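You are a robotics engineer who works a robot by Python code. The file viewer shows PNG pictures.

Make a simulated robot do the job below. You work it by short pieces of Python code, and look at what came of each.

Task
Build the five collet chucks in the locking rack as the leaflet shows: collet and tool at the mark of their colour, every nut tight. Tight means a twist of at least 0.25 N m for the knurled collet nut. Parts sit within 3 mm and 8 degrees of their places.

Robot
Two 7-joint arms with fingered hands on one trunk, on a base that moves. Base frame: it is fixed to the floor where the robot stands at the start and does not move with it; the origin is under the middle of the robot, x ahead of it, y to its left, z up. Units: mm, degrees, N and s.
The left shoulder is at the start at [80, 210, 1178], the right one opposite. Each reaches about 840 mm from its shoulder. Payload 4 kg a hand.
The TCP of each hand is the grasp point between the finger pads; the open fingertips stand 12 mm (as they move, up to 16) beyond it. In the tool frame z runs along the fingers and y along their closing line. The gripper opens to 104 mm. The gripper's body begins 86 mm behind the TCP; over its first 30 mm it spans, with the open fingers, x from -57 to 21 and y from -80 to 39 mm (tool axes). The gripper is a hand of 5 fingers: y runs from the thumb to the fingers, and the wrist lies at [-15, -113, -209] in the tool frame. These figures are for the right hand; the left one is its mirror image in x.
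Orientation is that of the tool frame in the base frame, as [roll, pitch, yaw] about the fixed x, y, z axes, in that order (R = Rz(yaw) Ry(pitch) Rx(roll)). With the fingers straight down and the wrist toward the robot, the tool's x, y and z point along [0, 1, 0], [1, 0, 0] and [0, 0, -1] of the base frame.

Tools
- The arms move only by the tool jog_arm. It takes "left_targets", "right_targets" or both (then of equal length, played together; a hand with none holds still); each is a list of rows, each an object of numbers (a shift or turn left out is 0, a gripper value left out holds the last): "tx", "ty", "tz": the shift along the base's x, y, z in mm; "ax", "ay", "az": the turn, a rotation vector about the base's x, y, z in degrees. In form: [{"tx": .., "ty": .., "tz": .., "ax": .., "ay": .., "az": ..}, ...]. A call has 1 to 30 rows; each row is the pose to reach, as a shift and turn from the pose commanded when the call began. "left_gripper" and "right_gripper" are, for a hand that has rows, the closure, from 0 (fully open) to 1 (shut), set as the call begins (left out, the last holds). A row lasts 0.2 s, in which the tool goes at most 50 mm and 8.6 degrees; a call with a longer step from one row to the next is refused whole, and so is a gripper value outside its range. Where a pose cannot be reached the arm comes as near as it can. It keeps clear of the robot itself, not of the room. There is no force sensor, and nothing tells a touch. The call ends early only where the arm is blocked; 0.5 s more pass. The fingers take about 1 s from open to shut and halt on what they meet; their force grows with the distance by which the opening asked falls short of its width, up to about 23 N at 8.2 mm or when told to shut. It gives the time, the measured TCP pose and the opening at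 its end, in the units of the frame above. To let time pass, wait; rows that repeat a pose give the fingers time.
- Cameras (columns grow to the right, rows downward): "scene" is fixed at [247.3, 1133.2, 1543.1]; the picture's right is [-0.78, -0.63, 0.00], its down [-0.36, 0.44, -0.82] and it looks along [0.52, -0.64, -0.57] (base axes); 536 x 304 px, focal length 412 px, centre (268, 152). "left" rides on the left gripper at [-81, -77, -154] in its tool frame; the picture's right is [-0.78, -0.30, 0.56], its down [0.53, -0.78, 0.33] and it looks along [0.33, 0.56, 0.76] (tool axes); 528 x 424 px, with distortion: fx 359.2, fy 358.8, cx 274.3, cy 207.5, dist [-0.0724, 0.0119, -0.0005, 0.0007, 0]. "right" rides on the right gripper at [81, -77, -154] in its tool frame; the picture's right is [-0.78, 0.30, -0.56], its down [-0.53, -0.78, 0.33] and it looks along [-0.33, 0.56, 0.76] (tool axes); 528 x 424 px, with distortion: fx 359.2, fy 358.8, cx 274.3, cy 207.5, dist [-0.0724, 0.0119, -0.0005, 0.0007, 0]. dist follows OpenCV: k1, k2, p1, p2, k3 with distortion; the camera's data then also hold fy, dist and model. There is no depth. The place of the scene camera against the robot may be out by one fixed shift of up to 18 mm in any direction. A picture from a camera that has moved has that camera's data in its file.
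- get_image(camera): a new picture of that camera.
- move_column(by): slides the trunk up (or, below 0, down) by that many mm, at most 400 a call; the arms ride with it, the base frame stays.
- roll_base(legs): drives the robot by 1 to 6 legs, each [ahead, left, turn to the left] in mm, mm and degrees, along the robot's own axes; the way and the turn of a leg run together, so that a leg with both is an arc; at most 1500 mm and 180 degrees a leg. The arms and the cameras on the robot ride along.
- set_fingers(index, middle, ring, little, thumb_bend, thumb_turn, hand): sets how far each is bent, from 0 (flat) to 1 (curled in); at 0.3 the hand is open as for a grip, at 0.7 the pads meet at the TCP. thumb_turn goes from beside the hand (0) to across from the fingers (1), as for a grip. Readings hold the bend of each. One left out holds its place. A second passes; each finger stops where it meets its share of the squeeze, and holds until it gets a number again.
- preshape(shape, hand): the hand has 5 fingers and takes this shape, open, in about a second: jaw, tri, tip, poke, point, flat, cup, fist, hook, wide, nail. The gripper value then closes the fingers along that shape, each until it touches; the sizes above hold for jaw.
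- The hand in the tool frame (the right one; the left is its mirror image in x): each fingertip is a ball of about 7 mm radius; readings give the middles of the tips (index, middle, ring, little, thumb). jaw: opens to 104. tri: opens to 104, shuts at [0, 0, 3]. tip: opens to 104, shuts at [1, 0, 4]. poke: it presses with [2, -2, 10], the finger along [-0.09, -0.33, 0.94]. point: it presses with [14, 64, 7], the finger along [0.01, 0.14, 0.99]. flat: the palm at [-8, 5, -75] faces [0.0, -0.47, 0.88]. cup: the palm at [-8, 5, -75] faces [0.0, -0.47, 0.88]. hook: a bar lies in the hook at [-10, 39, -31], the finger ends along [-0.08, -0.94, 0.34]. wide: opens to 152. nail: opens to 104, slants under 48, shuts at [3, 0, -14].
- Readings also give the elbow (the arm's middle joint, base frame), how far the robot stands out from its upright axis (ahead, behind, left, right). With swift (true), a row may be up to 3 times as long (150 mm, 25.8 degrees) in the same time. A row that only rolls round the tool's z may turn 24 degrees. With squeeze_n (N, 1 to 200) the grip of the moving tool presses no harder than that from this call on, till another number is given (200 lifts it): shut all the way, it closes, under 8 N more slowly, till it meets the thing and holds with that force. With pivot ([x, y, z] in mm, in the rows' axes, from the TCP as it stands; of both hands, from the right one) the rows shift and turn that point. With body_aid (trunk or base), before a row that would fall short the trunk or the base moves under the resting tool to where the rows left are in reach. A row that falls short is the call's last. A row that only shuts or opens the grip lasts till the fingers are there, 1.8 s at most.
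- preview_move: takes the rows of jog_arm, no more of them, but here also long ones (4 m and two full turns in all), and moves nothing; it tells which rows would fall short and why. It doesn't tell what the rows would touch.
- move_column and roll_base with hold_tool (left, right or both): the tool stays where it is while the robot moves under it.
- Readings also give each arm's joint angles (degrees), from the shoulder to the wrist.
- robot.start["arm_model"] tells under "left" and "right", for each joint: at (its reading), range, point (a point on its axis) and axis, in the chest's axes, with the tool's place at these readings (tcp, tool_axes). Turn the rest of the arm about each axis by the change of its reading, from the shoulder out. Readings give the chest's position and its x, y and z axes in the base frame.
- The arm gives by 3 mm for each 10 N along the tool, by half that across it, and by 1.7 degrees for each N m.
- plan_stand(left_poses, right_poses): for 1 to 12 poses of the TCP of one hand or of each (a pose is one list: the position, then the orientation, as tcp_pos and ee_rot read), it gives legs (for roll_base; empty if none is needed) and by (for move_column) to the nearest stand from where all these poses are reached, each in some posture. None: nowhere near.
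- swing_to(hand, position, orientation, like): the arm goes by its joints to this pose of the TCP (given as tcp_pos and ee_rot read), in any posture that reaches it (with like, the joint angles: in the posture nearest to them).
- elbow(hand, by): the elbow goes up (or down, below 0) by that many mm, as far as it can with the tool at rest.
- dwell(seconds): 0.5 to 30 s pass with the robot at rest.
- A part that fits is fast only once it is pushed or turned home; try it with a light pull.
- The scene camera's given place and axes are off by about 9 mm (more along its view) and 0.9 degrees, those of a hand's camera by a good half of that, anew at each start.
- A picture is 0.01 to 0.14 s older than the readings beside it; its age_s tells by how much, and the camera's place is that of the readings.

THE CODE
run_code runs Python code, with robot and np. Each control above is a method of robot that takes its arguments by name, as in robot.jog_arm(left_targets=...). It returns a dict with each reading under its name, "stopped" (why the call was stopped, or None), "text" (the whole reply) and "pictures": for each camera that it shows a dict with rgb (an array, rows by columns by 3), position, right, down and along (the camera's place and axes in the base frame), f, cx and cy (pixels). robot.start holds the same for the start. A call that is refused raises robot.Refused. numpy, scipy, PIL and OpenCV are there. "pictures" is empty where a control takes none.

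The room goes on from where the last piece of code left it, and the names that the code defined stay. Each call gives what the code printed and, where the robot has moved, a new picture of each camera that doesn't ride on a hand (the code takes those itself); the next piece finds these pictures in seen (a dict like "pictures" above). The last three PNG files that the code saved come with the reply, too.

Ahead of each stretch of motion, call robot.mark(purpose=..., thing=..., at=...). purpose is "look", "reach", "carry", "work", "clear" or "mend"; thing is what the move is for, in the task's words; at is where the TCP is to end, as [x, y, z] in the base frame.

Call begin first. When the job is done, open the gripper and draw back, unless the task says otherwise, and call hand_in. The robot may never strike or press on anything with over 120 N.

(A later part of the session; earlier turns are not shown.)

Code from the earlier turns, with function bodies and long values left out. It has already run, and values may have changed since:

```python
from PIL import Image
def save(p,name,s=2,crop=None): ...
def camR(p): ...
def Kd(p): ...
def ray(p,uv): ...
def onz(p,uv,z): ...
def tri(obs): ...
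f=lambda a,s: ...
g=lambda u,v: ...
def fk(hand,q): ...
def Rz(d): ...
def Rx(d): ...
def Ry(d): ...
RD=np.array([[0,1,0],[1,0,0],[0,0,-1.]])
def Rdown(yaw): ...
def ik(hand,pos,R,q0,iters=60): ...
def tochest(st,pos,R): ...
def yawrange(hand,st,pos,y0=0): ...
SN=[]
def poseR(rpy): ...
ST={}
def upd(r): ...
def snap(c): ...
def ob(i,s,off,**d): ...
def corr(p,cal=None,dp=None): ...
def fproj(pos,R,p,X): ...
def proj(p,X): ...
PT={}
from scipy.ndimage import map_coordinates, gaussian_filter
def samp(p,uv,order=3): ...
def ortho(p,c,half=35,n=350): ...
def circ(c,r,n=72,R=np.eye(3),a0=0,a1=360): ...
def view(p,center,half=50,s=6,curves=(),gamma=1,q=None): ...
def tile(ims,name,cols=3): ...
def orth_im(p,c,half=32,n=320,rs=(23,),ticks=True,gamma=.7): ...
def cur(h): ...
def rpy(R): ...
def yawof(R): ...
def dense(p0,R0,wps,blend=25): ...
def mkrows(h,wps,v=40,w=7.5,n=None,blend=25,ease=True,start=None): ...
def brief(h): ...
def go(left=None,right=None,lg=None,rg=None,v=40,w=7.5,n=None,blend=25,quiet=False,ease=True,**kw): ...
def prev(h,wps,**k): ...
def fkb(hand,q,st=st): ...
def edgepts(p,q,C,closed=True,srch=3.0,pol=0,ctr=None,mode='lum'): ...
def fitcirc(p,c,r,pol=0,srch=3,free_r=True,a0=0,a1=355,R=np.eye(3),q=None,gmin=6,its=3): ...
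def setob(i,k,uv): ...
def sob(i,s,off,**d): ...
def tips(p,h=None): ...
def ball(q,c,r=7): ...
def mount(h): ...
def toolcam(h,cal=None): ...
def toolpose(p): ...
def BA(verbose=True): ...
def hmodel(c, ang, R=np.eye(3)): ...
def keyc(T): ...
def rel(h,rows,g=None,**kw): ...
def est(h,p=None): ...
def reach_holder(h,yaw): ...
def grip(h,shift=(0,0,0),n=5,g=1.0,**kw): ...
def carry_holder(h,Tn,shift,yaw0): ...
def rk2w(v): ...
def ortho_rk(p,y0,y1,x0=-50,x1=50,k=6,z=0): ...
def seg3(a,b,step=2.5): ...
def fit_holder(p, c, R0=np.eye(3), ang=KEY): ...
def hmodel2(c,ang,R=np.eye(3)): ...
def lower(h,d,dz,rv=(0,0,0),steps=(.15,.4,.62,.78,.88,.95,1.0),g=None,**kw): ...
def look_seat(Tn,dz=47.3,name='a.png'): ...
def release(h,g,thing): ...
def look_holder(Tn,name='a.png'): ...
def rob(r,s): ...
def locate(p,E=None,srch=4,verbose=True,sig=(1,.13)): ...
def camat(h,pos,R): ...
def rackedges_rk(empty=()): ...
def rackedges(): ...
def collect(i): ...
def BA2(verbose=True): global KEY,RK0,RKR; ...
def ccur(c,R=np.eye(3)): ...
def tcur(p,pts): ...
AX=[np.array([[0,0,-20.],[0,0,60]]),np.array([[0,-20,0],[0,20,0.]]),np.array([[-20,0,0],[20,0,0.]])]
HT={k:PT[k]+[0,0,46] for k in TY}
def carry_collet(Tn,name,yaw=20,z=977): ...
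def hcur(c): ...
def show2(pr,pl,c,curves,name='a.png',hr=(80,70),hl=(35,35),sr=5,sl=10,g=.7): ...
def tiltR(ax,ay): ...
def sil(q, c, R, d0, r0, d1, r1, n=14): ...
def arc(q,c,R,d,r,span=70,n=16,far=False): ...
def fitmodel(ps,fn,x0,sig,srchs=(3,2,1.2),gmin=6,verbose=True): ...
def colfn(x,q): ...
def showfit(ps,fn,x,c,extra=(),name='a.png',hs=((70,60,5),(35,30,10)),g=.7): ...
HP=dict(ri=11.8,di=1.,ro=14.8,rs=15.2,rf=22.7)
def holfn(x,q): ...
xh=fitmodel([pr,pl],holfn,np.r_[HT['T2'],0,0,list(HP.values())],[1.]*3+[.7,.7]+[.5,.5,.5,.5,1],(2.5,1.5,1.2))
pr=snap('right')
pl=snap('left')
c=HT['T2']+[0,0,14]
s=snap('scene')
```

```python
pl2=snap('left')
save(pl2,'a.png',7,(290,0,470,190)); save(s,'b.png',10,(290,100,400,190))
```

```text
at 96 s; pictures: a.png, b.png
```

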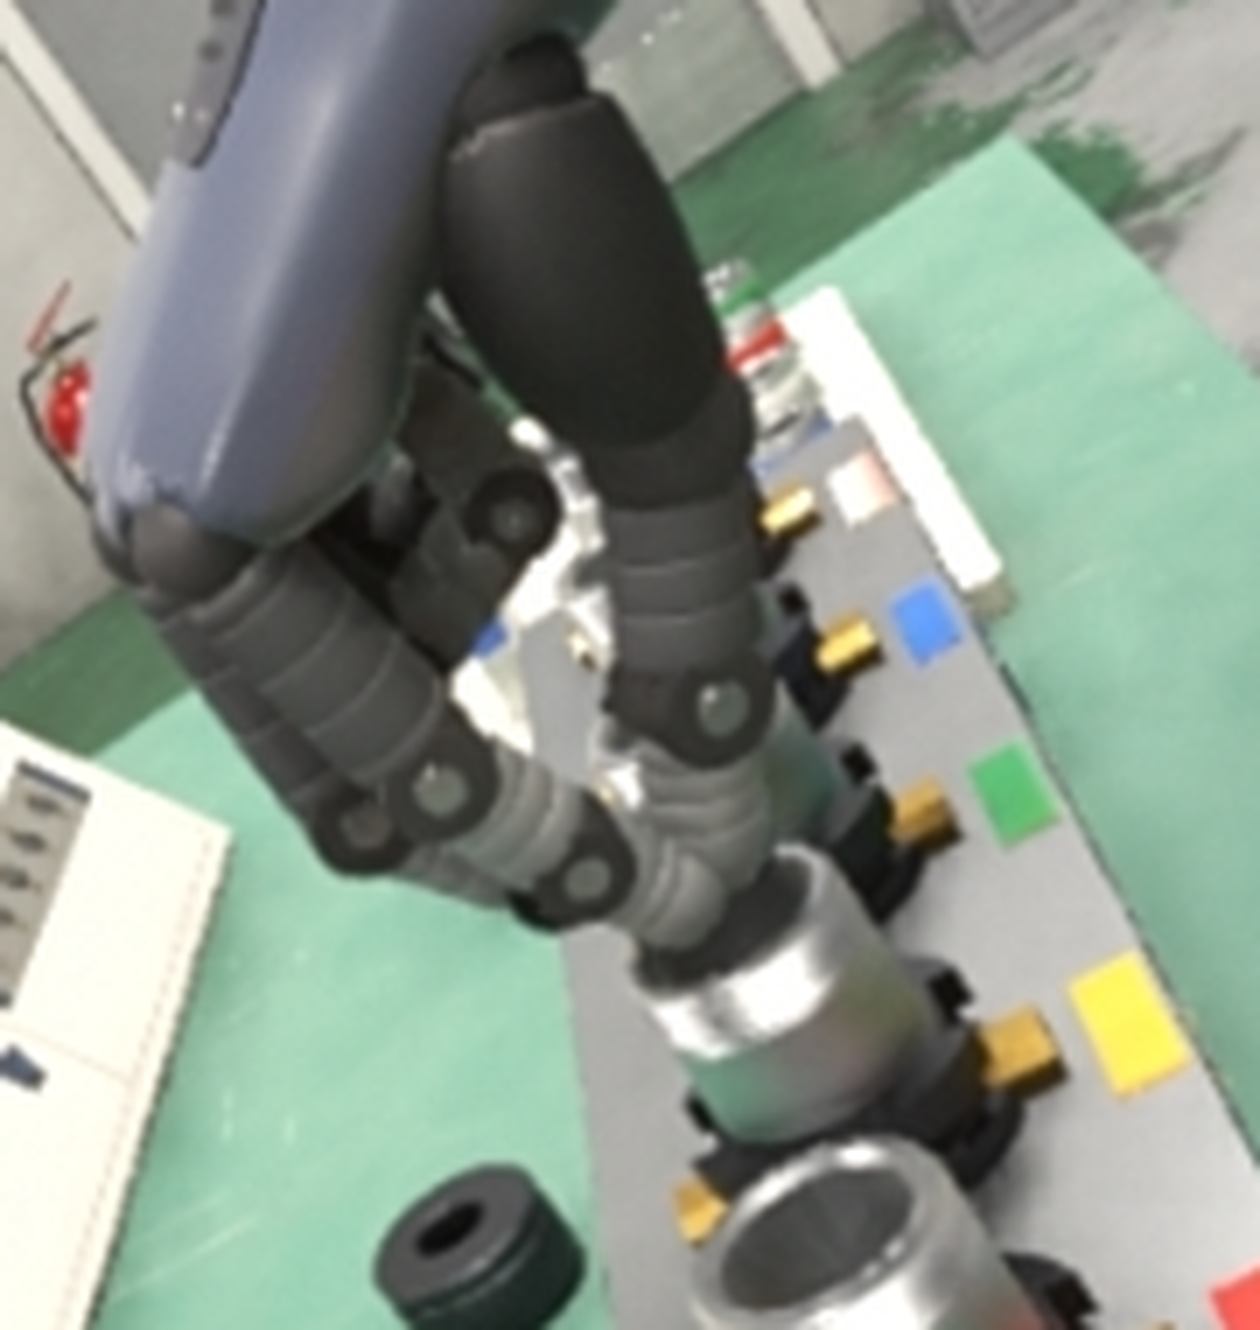

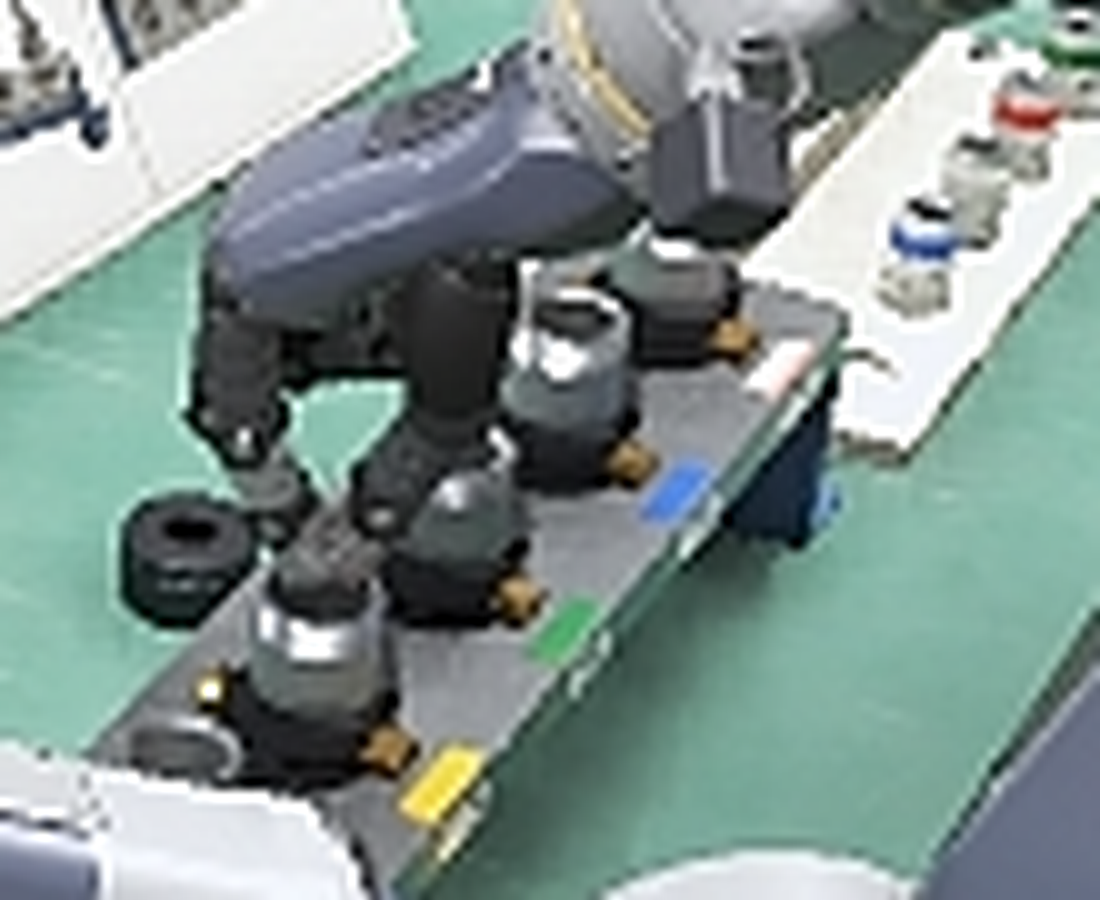

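```python
def diffim(a,b,k=3):
    A=gaussian_filter(np.asarray(a['rgb']).astype(float),(0.8,0.8,0));B=gaussian_filter(np.asarray(b['rgb']).astype(float),(0.8,0.8,0))
    B*=np.median(A,axis=(0,1))/np.median(B,axis=(0,1))
    return Image.fromarray(np.clip(np.abs(A-B)*k,0,255).astype(np.uint8))
d=diffim(SN[0],s); d.resize((d.width*3,d.height*3)).save('a.png')
d=diffim(SN[52],pl2); d.resize((d.width*2,d.height*2)).save('b.png')
save(SN[51],'c.png')
```

```text
at 96 s; pictures: a.png, b.png, c.png
```

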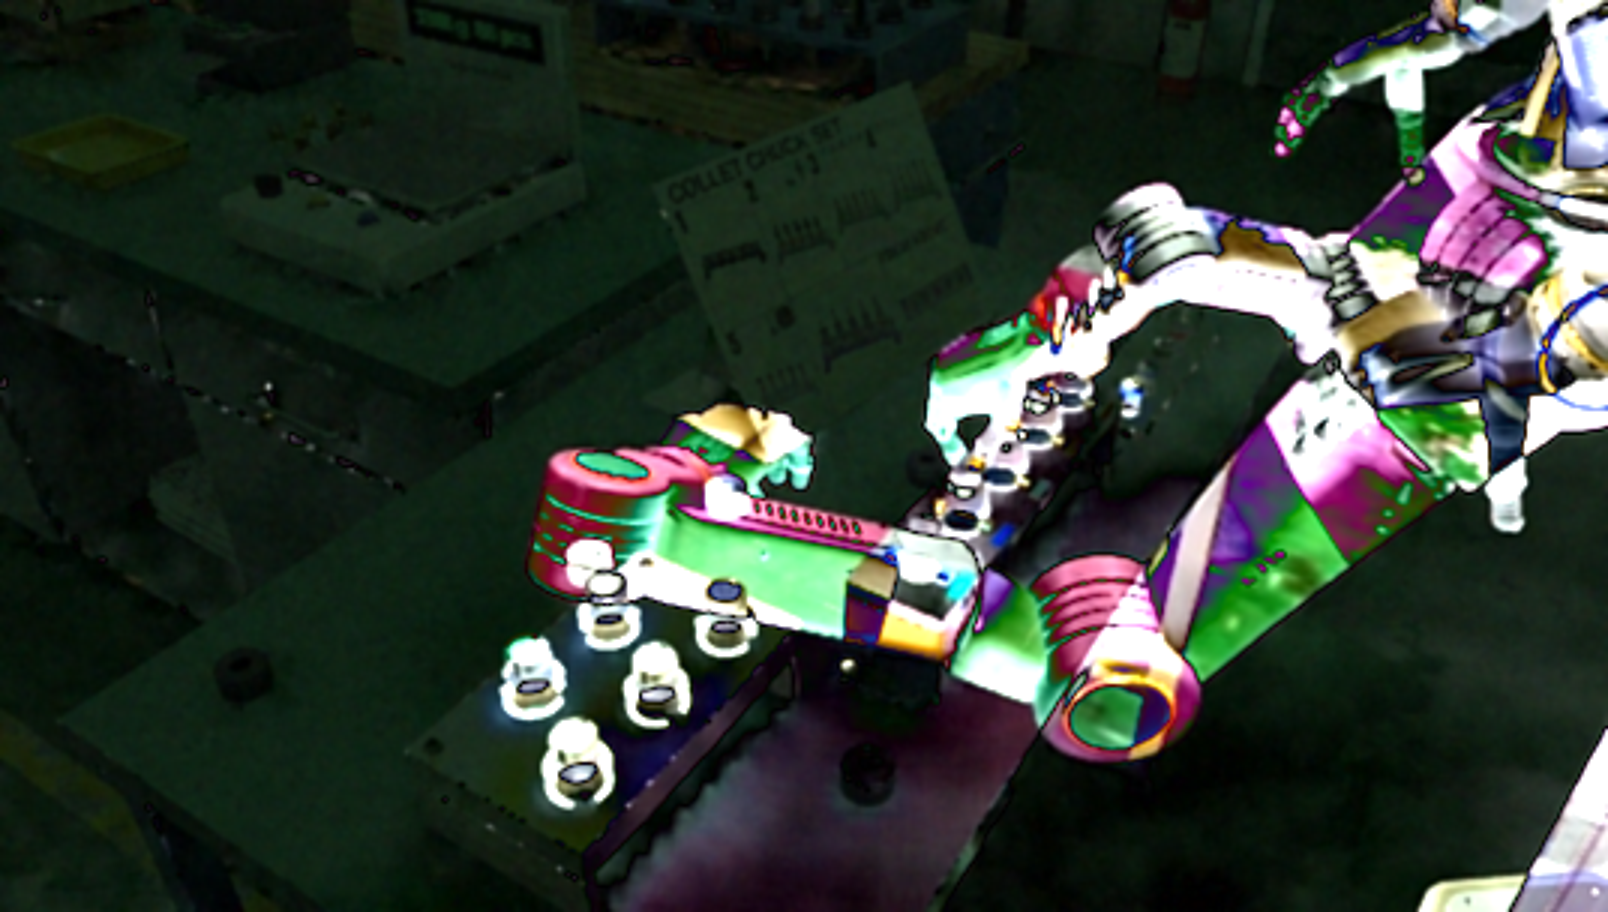

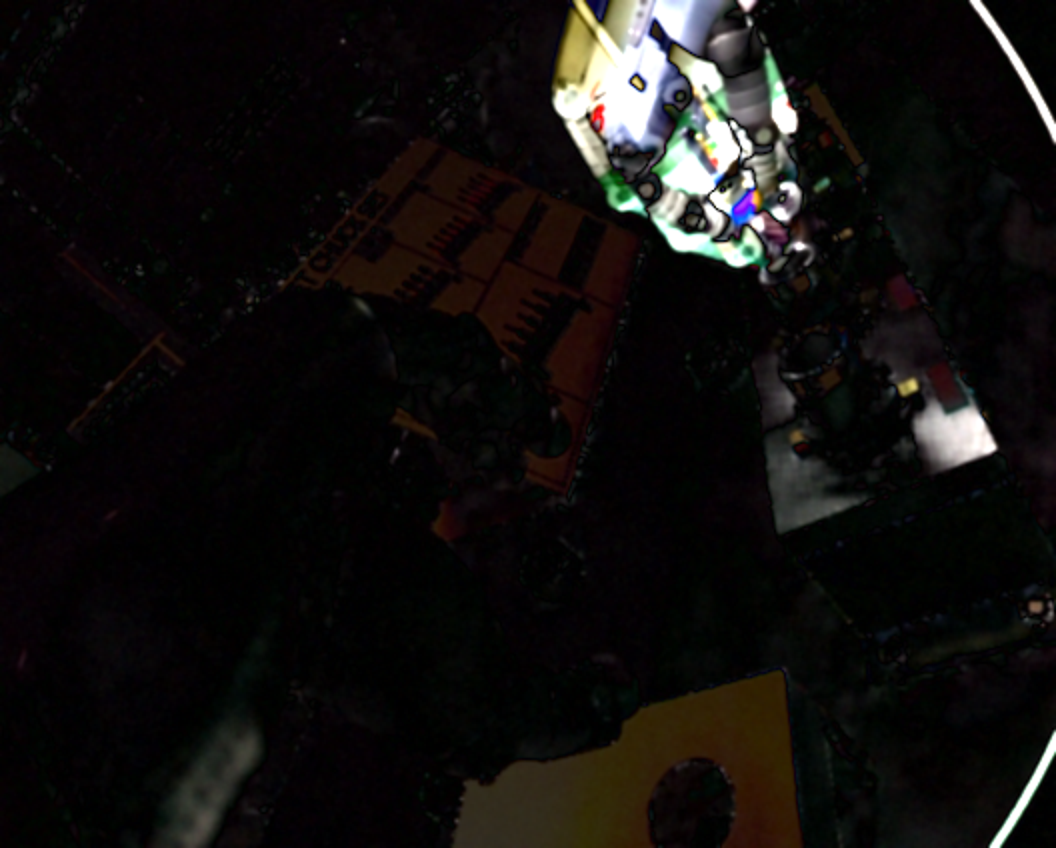

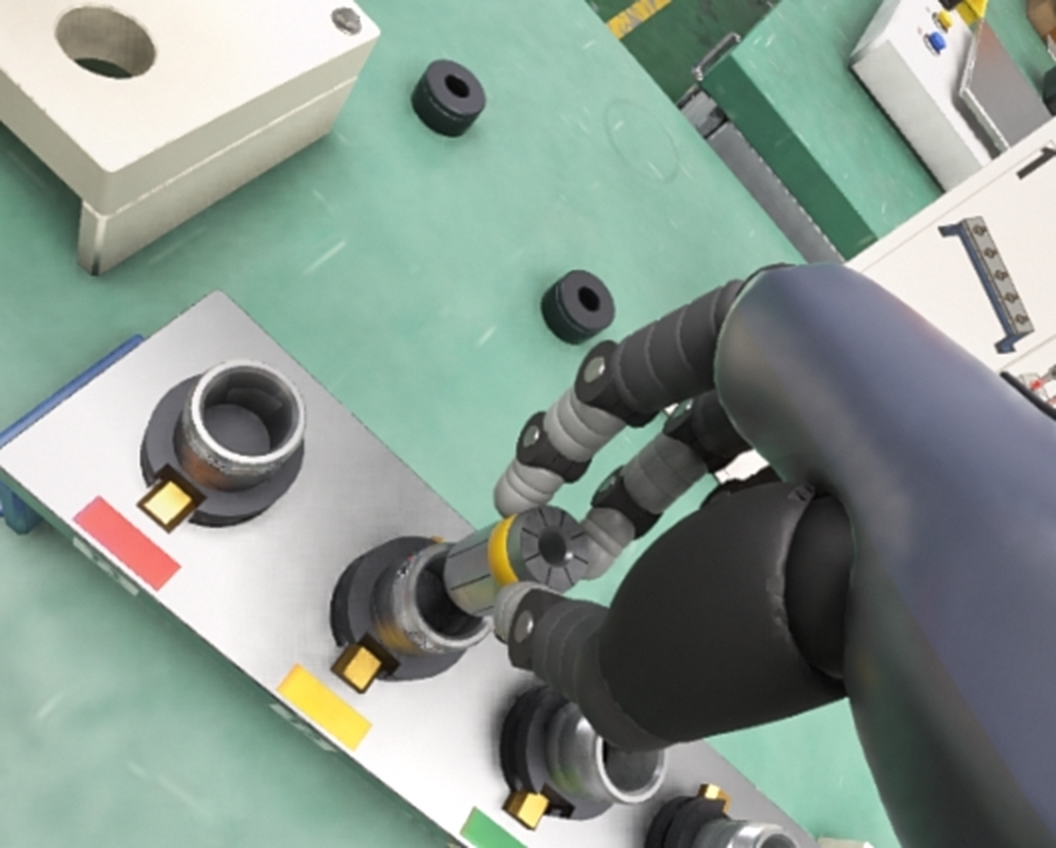

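```python
print(ST['t'])
p0=cur('right')[0]
robot.mark(purpose='mend',thing='yellow collet',at=[700,250,1090])
go(right=[(p0+[0,0,50],None),([700,250,1090],10)],v=35)
pr=snap('right');pl=snap('left');s=snap('scene')
save(pr,'right.png'); save(pl,'left.png'); save(s,'a.png',3)
```

```text
96.0
right [ 700.2  251.2 1089.2] yaw 9.8 z [-0.002, 0.001, -1.0] open 0.3 q [21.0, 48.0, -49.0, 119.0, 21.0, -115.0, 40.0]
at 98 s; pictures: scene, right.png, left.png, a.png
```

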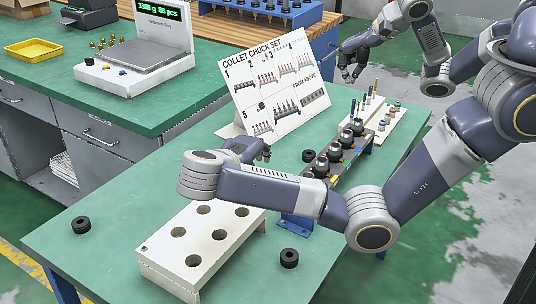

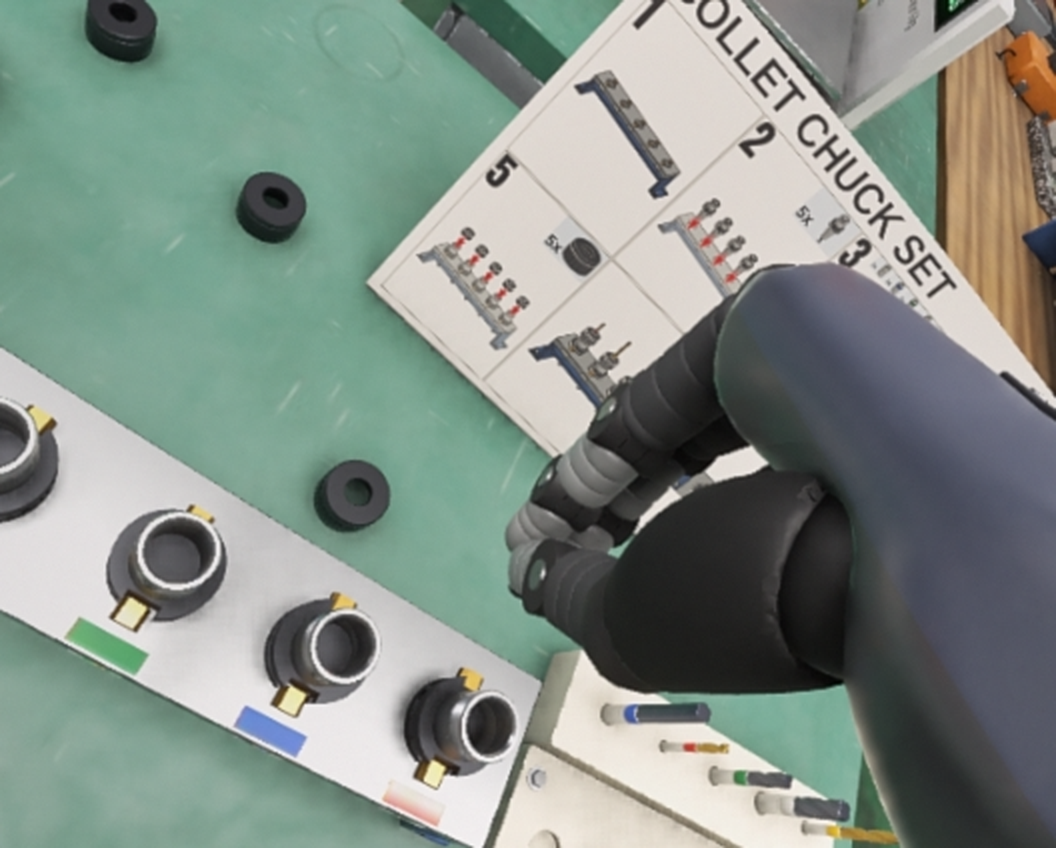

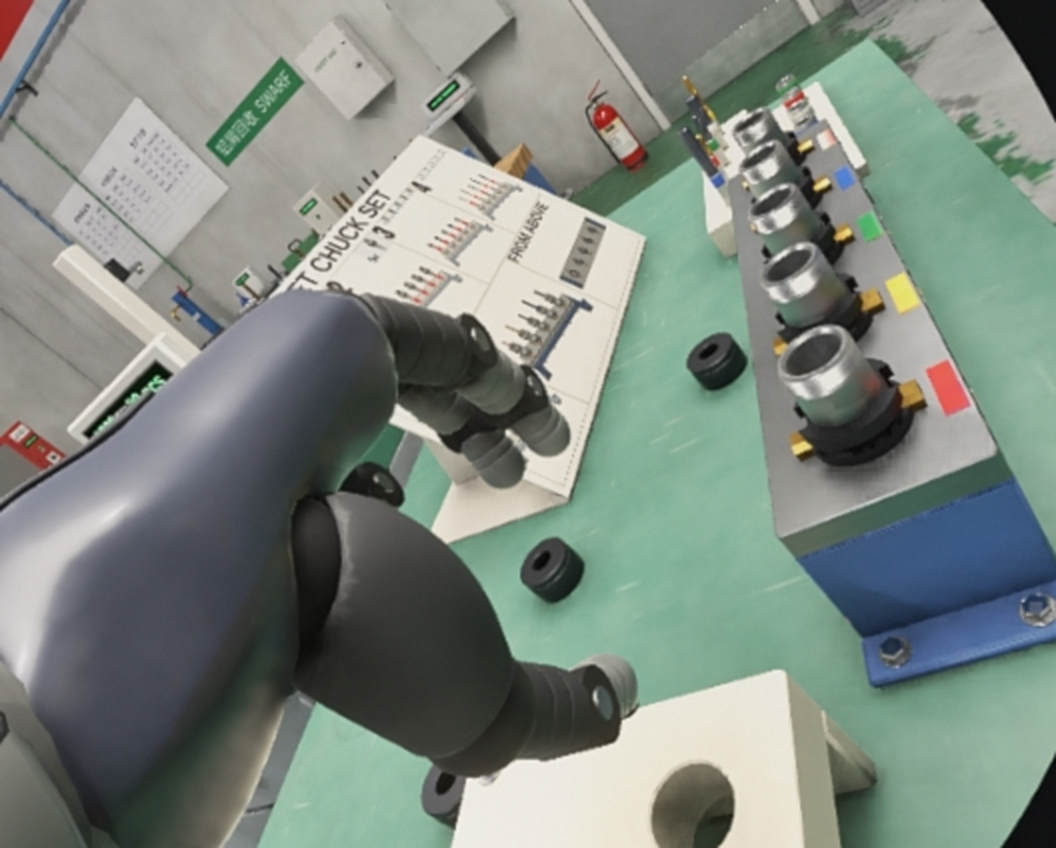

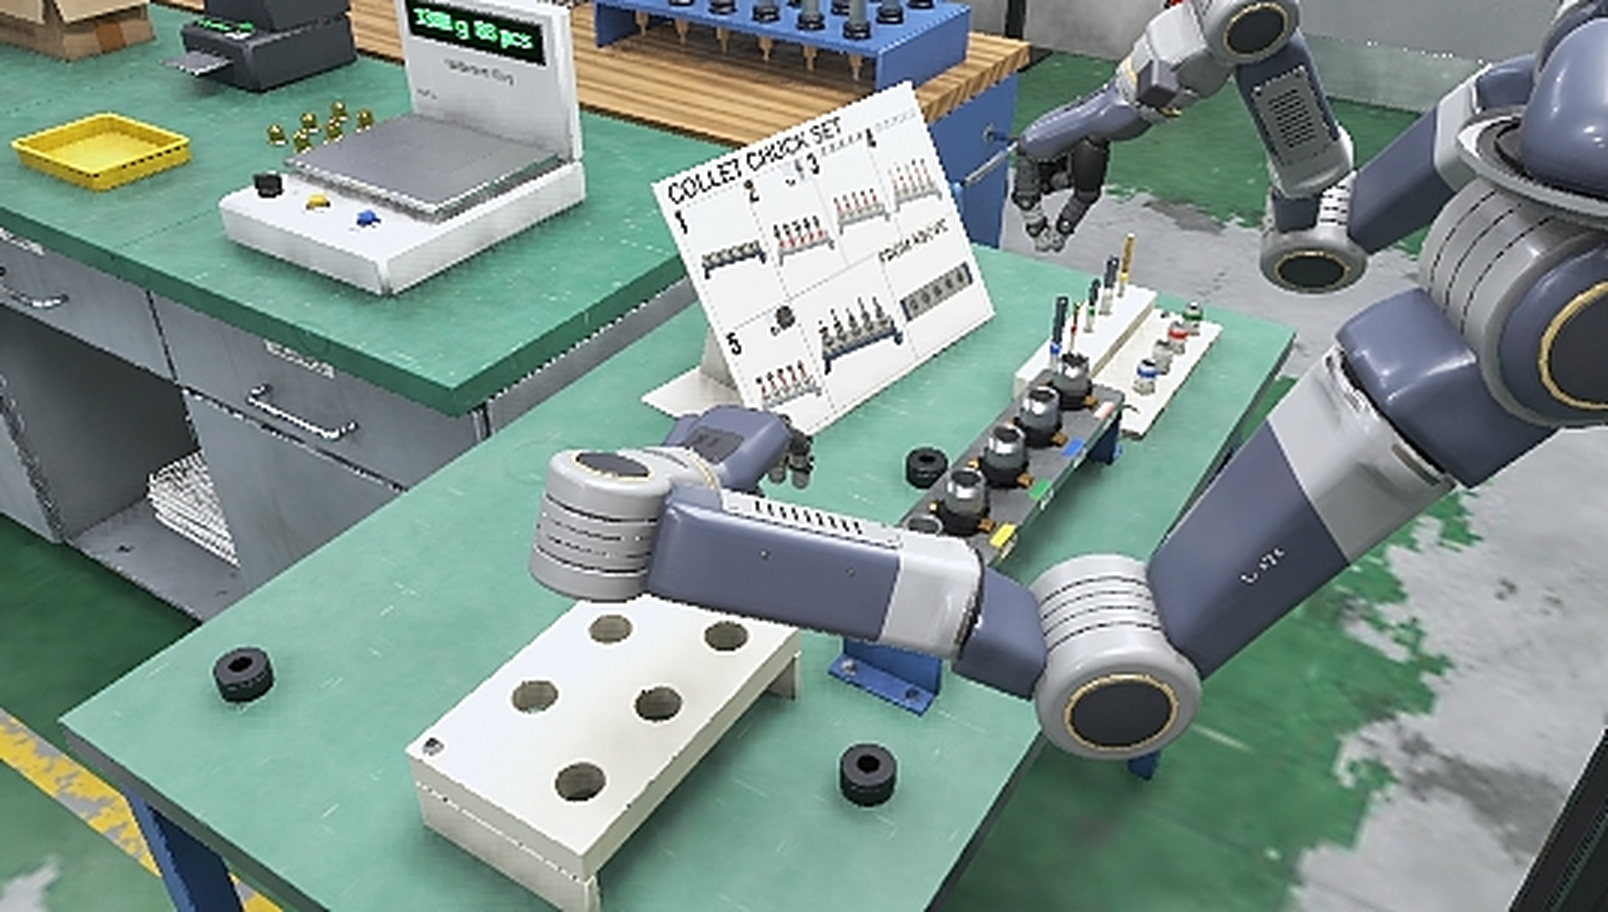

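```python
R1=Rz(15)@Ry(-35)@RD; P1=np.array([570,200,870.])
qc=camat('right',P1,R1); print(qc['position'],proj(qc,[[668,473,815],[687,318,815],[705,164,815]]))
W=[([620,215,1010],Rz(12)@Ry(-15)@RD),(P1,R1)]
print(robot.preview_move(right_targets=mkrows('right',W))['text'])
```

```text
[413.88 237.81 950.97] [[-29.96  42.39]
 [137.06 164.9 ]
 [282.7  269.99]]
right hand would fall short: row 6, 7, 8, 9 (row 6: joint 3 at its end (1 is at the shoulder); short by 28.0 mm and 4.0 degrees; another posture of the arm reaches the last pose; with body_aid the robot looks for a place from which the rows are in reach)
right fingertips at the last pose, as now bent (base frame): [[576.0, 204.0, 869.0], [576.0, 191.0, 868.0], [537.0, 165.0, 920.0], [535.0, 153.0, 924.0], [570.0, 198.0, 866.0]]
at 98 s; pictures: scene
```

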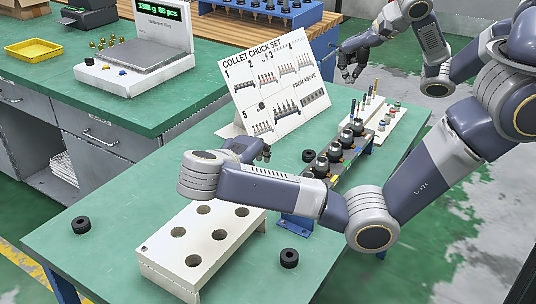

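```python
R1=Rz(42)@Ry(-33)@RD; P1=np.array([590,120,860.])
qc=camat('right',P1,R1); print(qc['position'],proj(qc,[[668,473,815],[687,318,815],[705,164,815]]))
W=[([620,140,1000],Rz(30)@Ry(-15)@RD),(P1,R1)]
t=robot.preview_move(right_targets=mkrows('right',W))['text'];print(t)
if 'every row' in t:
    robot.mark(purpose='mend',thing='yellow collet',at=P1.tolist())
    go(right=W,v=40); pr=snap('right'); save(pr,'right.png',3)
```

```text
[435.89  84.76 945.84] [[ 81.77  37.6 ]
 [164.32 129.96]
 [270.85 248.54]]
every row is in reach
right fingertips at the last pose, as now bent (base frame): [[594.0, 126.0, 859.0], [599.0, 115.0, 858.0], [578.0, 76.0, 912.0], [582.0, 63.0, 916.0], [591.0, 118.0, 856.0]]
right [589.6 119.9 857.7] yaw 41.9 z [0.409, 0.362, -0.838] open 0.3 q [79.0, -24.0, -12.0, 102.0, 63.0, -98.0, -106.0]
at 101 s; pictures: scene, right.png
```

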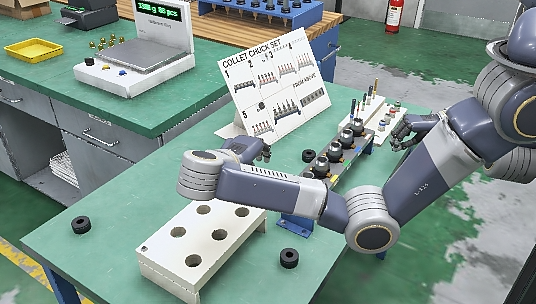

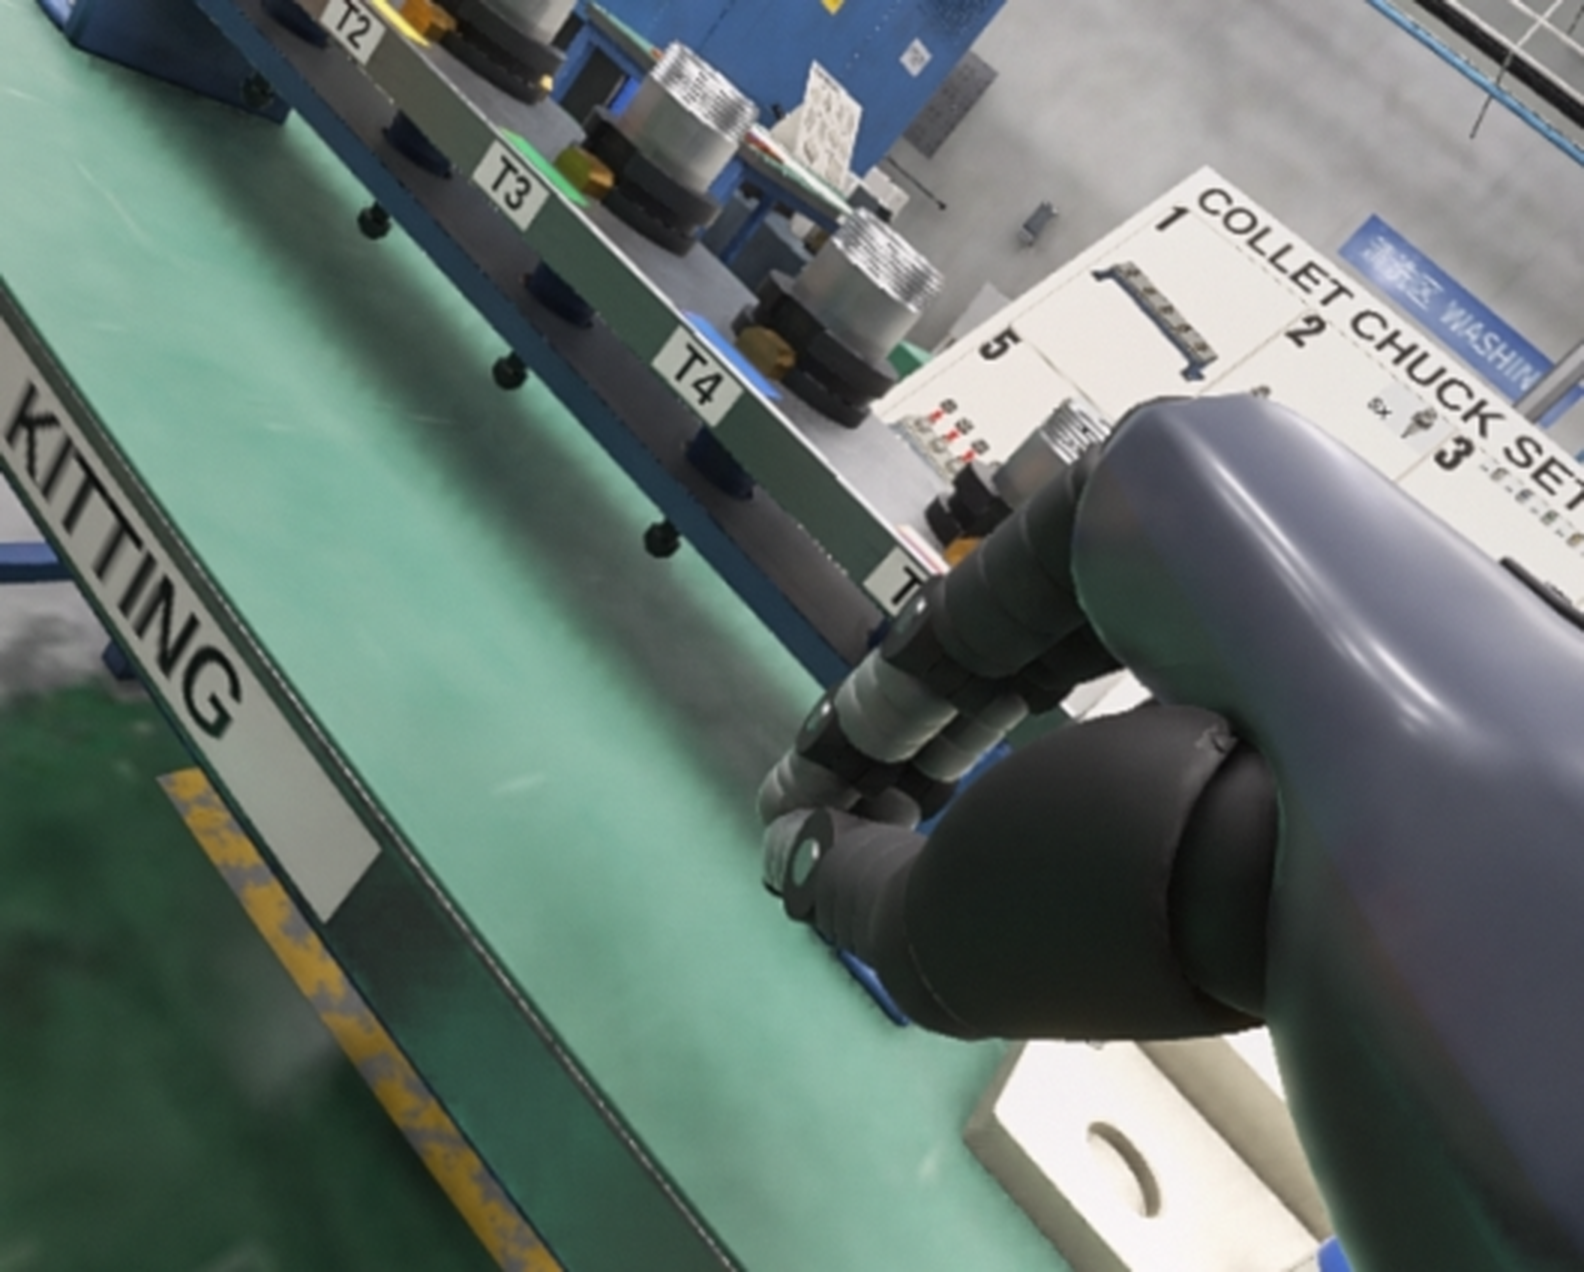

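```python
s=snap('scene')
def avg(c,n=4):
    ps=[robot.get_image(camera=c)['pictures'][c] for _ in range(n)]; return np.mean([p['rgb'] for p in ps],0)
A=gaussian_filter(np.asarray(SN[0]['rgb']).astype(float),(0.6,0.6,0));B=gaussian_filter(avg('scene'),(0.6,0.6,0))
D=A-B; D-=gaussian_filter(D,(6,6,0))
Image.fromarray(np.clip(np.abs(D)*6,0,255).astype(np.uint8)).resize((1608,912)).save('a.png')
save(s,'b.png',6,(0,60,240,304))
```

```text
at 101 s; pictures: a.png, b.png
```

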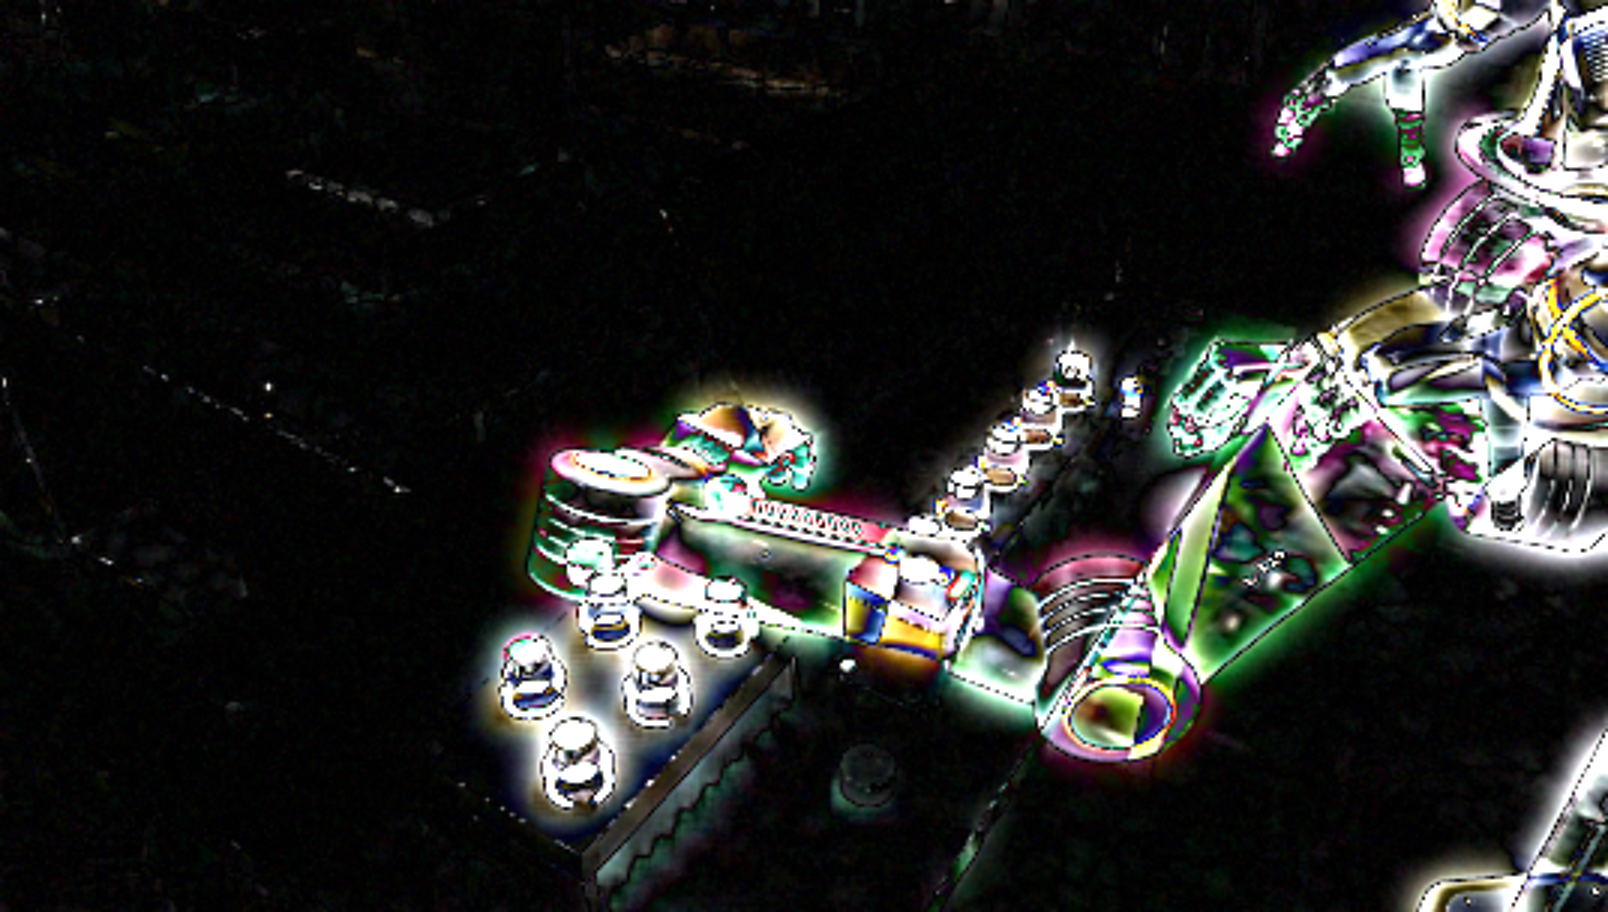

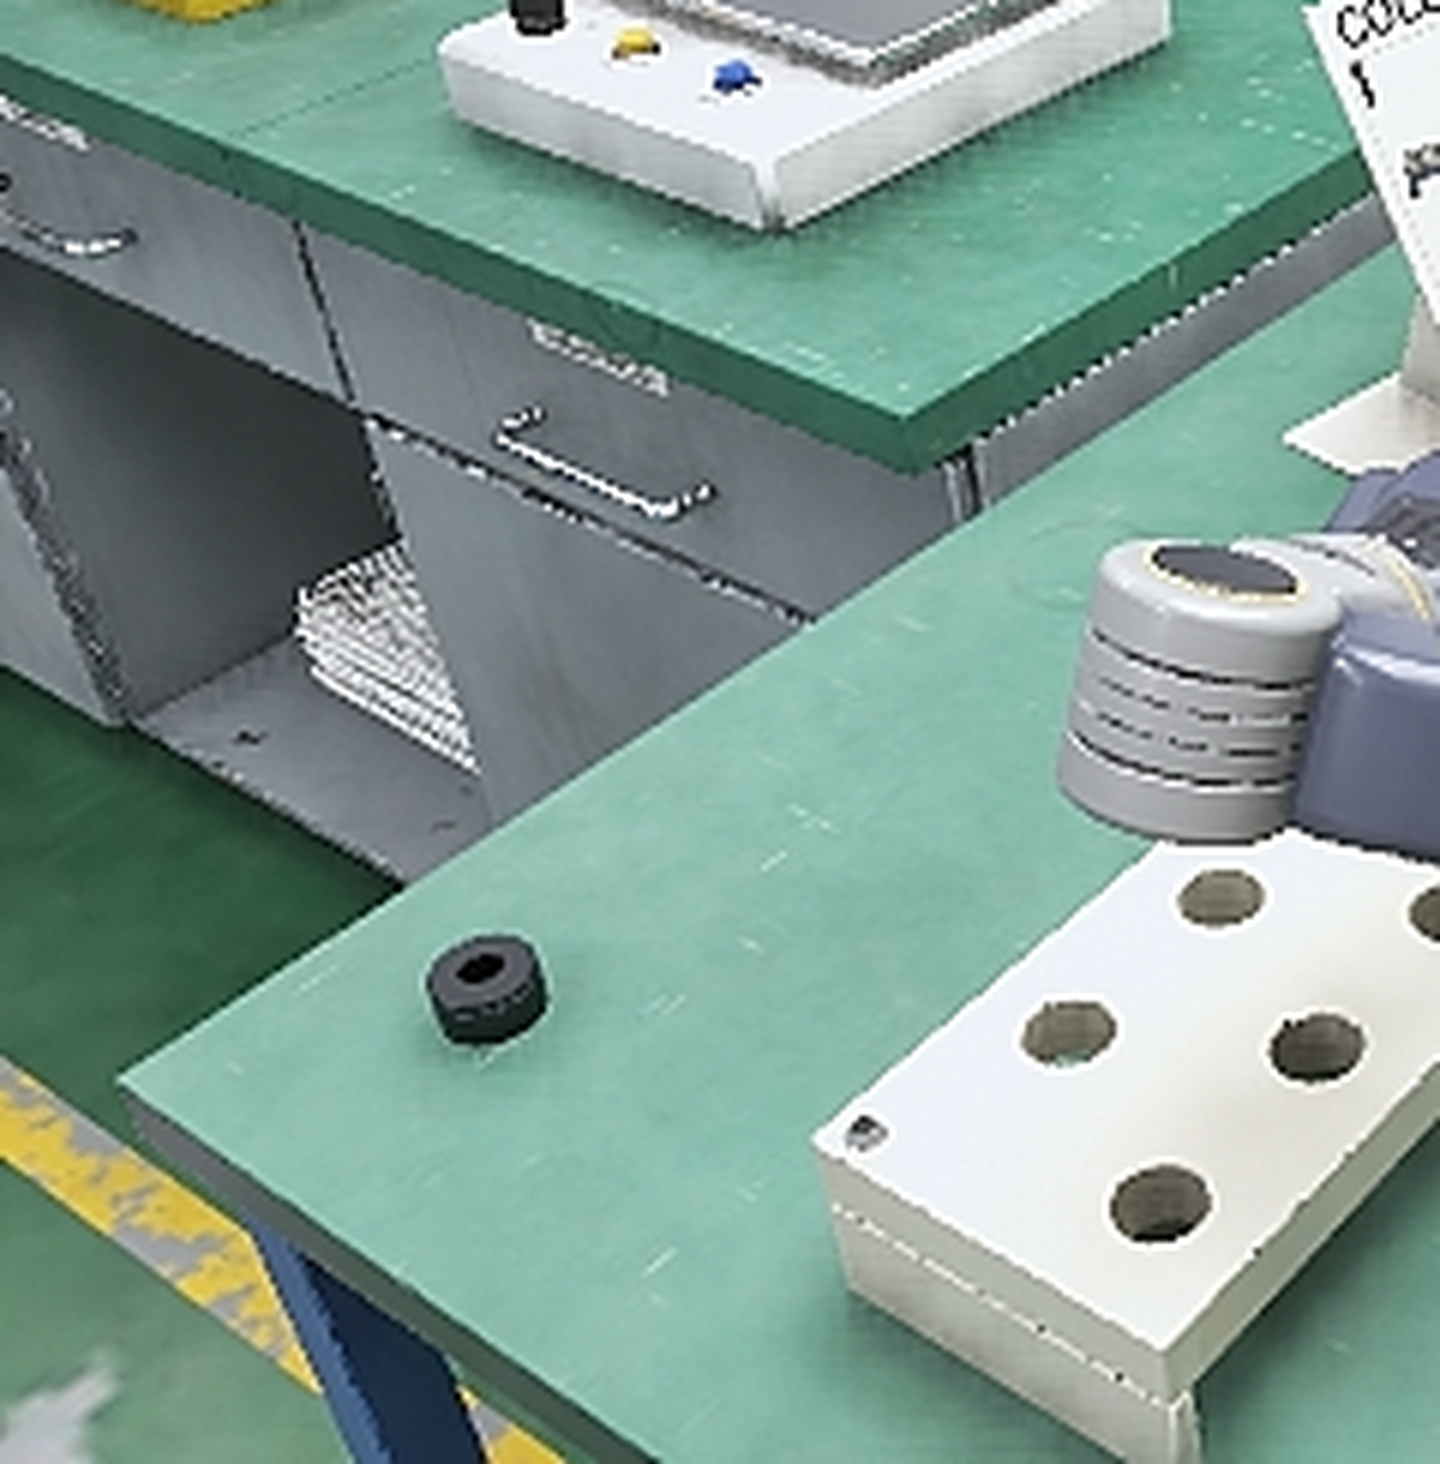

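```python
CMD={h:cur(h)[0].copy() for h in('left','right')}
_jog=robot.jog_arm
LOG=[]
def jog(**a):
    r=robot.jog_arm(**a)
    for h in('left','right'):
        if h+'_targets' in a:
            w=a[h+'_targets'][-1]; CMD[h]=CMD[h]+np.array([w['tx'],w['ty'],w['tz']])
            if r['stopped']: CMD[h]=np.array(r[h+'_tcp_pos'])
            LOG.append((h,CMD[h].copy(),np.array(r[h+'_tcp_pos'])))
    return r
def brief(h):
    p,R=cur(h); print(h,p,'err',p-CMD[h],'yaw %.1f'%yawof(R),'z',R[:,2].round(3).tolist(),'open',ST[h+'_opening'],'q',np.round(ST[h+'_joint angles']).astype(int).tolist(),'t',ST['t'])
def post(r,hs):
    if r['stopped']: print('STOPPED',r['stopped'])
    extra=[l for l in r['text'].split('\n') if not any(l.startswith(k+':') for k in r)]
    if extra: print(extra)
    for h in hs: brief(h)
def go(left=None,right=None,lg=None,rg=None,v=40,w=7.5,n=None,blend=25,ease=True,tail=0,tailsteps=3,**kw):
    # rows from the commanded pose; tail: a last straight descent of so many mm, slow
    W={h:x for h,x in (('left',left),('right',right)) if x is not None}
    S0={h:(CMD[h],cur(h)[1]) for h in W}
    N=max(len(mkrows(h,x,v,w,n,blend,ease,S0[h])) for h,x in W.items())
    a={h+'_targets':mkrows(h,x,v,w,N,blend,ease,S0[h]) for h,x in W.items()}
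    if tail:
        for k in a:
            l=a[k][-1]
            for s in np.linspace(0,1,tailsteps+1)[1:]: a[k].append(dict(l,tz=round(l['tz']-tail*(1-(1-s)**1.5),2)))
    if lg is not None: a['left_gripper']=float(lg)
    if rg is not None: a['right_gripper']=float(rg)
    r=upd(jog(**a,**kw)); post(r,W); return r
def rel(h,rows,g=None,**kw):
    rr=[dict(zip(['tx','ty','tz','ax','ay','az'],[float(x) for x in list(r)+[0]*(6-len(r))])) for r in rows]
    a={h+'_targets':rr}
    if g is not None: a[h+'_gripper']=float(g)
    r=upd(jog(**a,**kw)); post(r,[h]); return r
c=PT['cB']
robot.mark(purpose='reach',thing='blue collet',at=[c[0],c[1],841])
go(right=[([605,40,895],Rz(25)@Ry(-20)@RD),([c[0],c[1],895],5),([c[0],c[1],885],5)],rg=.55,v=35,tail=15)
pr=snap('right'); print(toolpose(pr)[0]); save(pr,'right.png')
```

```text
right [703.2 -20.4 870.8] err [ 1.47 -0.38  0.8 ] yaw 5.3 z [-0.004, 0.003, -1.0] open 45.4 q [70, 5, -35, 102, 23, -75, -33] t 104.0
[703.6  -18.85 870.99]
at 104 s; pictures: scene, right.png
```

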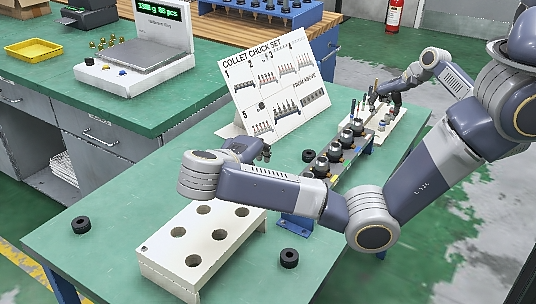

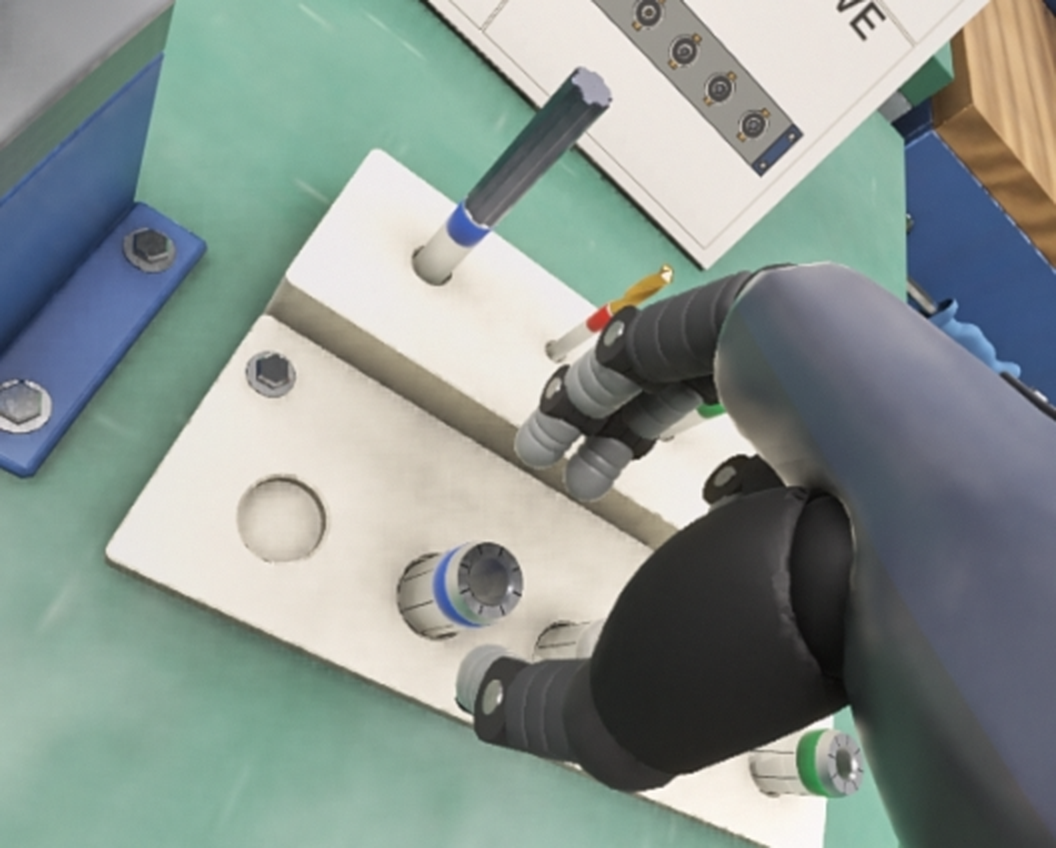

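```python
def boardedges():
    return None
def seen_at(p,uv,z):
    return onz(corr(p),uv,z)
X=seen_at(pr,(489/2,580/2),845.1); tp,tR=toolpose(pr); print(X,PT['cB'],tp)
d=X+[0,0,-6.3]-tp; d[:2]+=(tR@np.array([0,.8,0]))[:2]; print(d)
e=cur('right')[0]-CMD['right']
lower('right',d+e*.5,d[2]+e[2]*.5,steps=(.3,.65,.9,1))
p=snap('right'); tp,tR=toolpose(p); print(tp)
tile([view(p,X-[0,0,10],(90,70),4,ccur(X)+tcur(p,AX),.8)],'a.png')
```

```text
[702.28 -20.06 845.1 ] [701.73 -20.02 845.16] [703.6  -18.85 870.99]
[ -0.52  -1.13 -32.19]
right [702.2 -21.9 839.1] err [ 0.25 -0.56  0.89] yaw 5.3 z [-0.004, 0.003, -1.0] open 45.4 q [70, 3, -34, 98, 23, -70, -37] t 105.5
[702.02 -20.77 838.75]
at 106 s; pictures: scene, a.png
```

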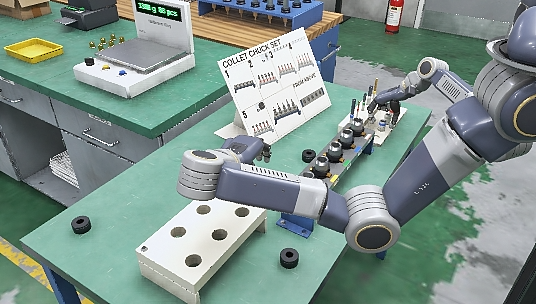

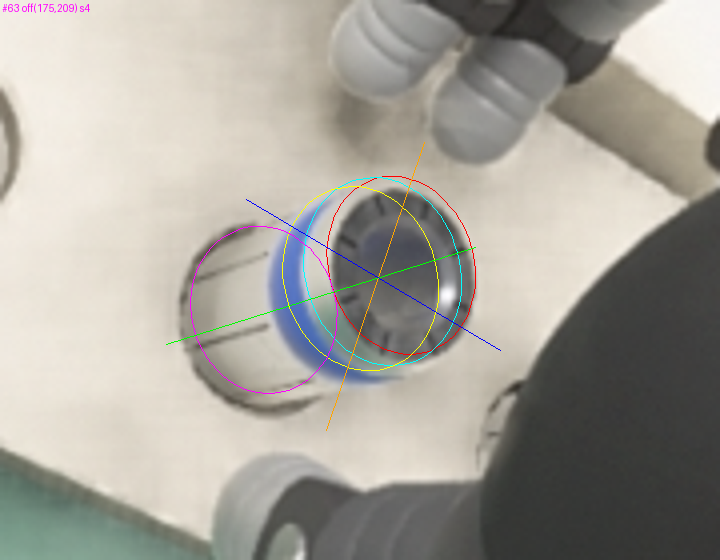

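```python
o=grip('right',g=0.90,squeeze_n=7); print(ST['right_bend'])
p=snap('right'); tp,tR=toolpose(p); print(tp)
tile([view(p,X-[0,0,10],(90,70),4,tcur(p,AX),.8)],'a.png')
```

```text
right [702.2 -21.8 839.1] err [ 0.25 -0.46  0.89] yaw 5.3 z [-0.004, 0.003, -1.0] open 19.1 q [70, 3, -34, 98, 23, -70, -37] t 106.8
tips [[7.9, 15.8, 4.5], [-9.4, 15.1, 2.3], [-24.3, -6.6, -61.7], [-36.2, -8.3, -67.1], [0.2, -16.1, 1.7]]
[0.64, 0.65, 0.99, 1.0, 0.63, 1.0]
[702.02 -20.76 838.84]
at 107 s; pictures: scene, a.png
```

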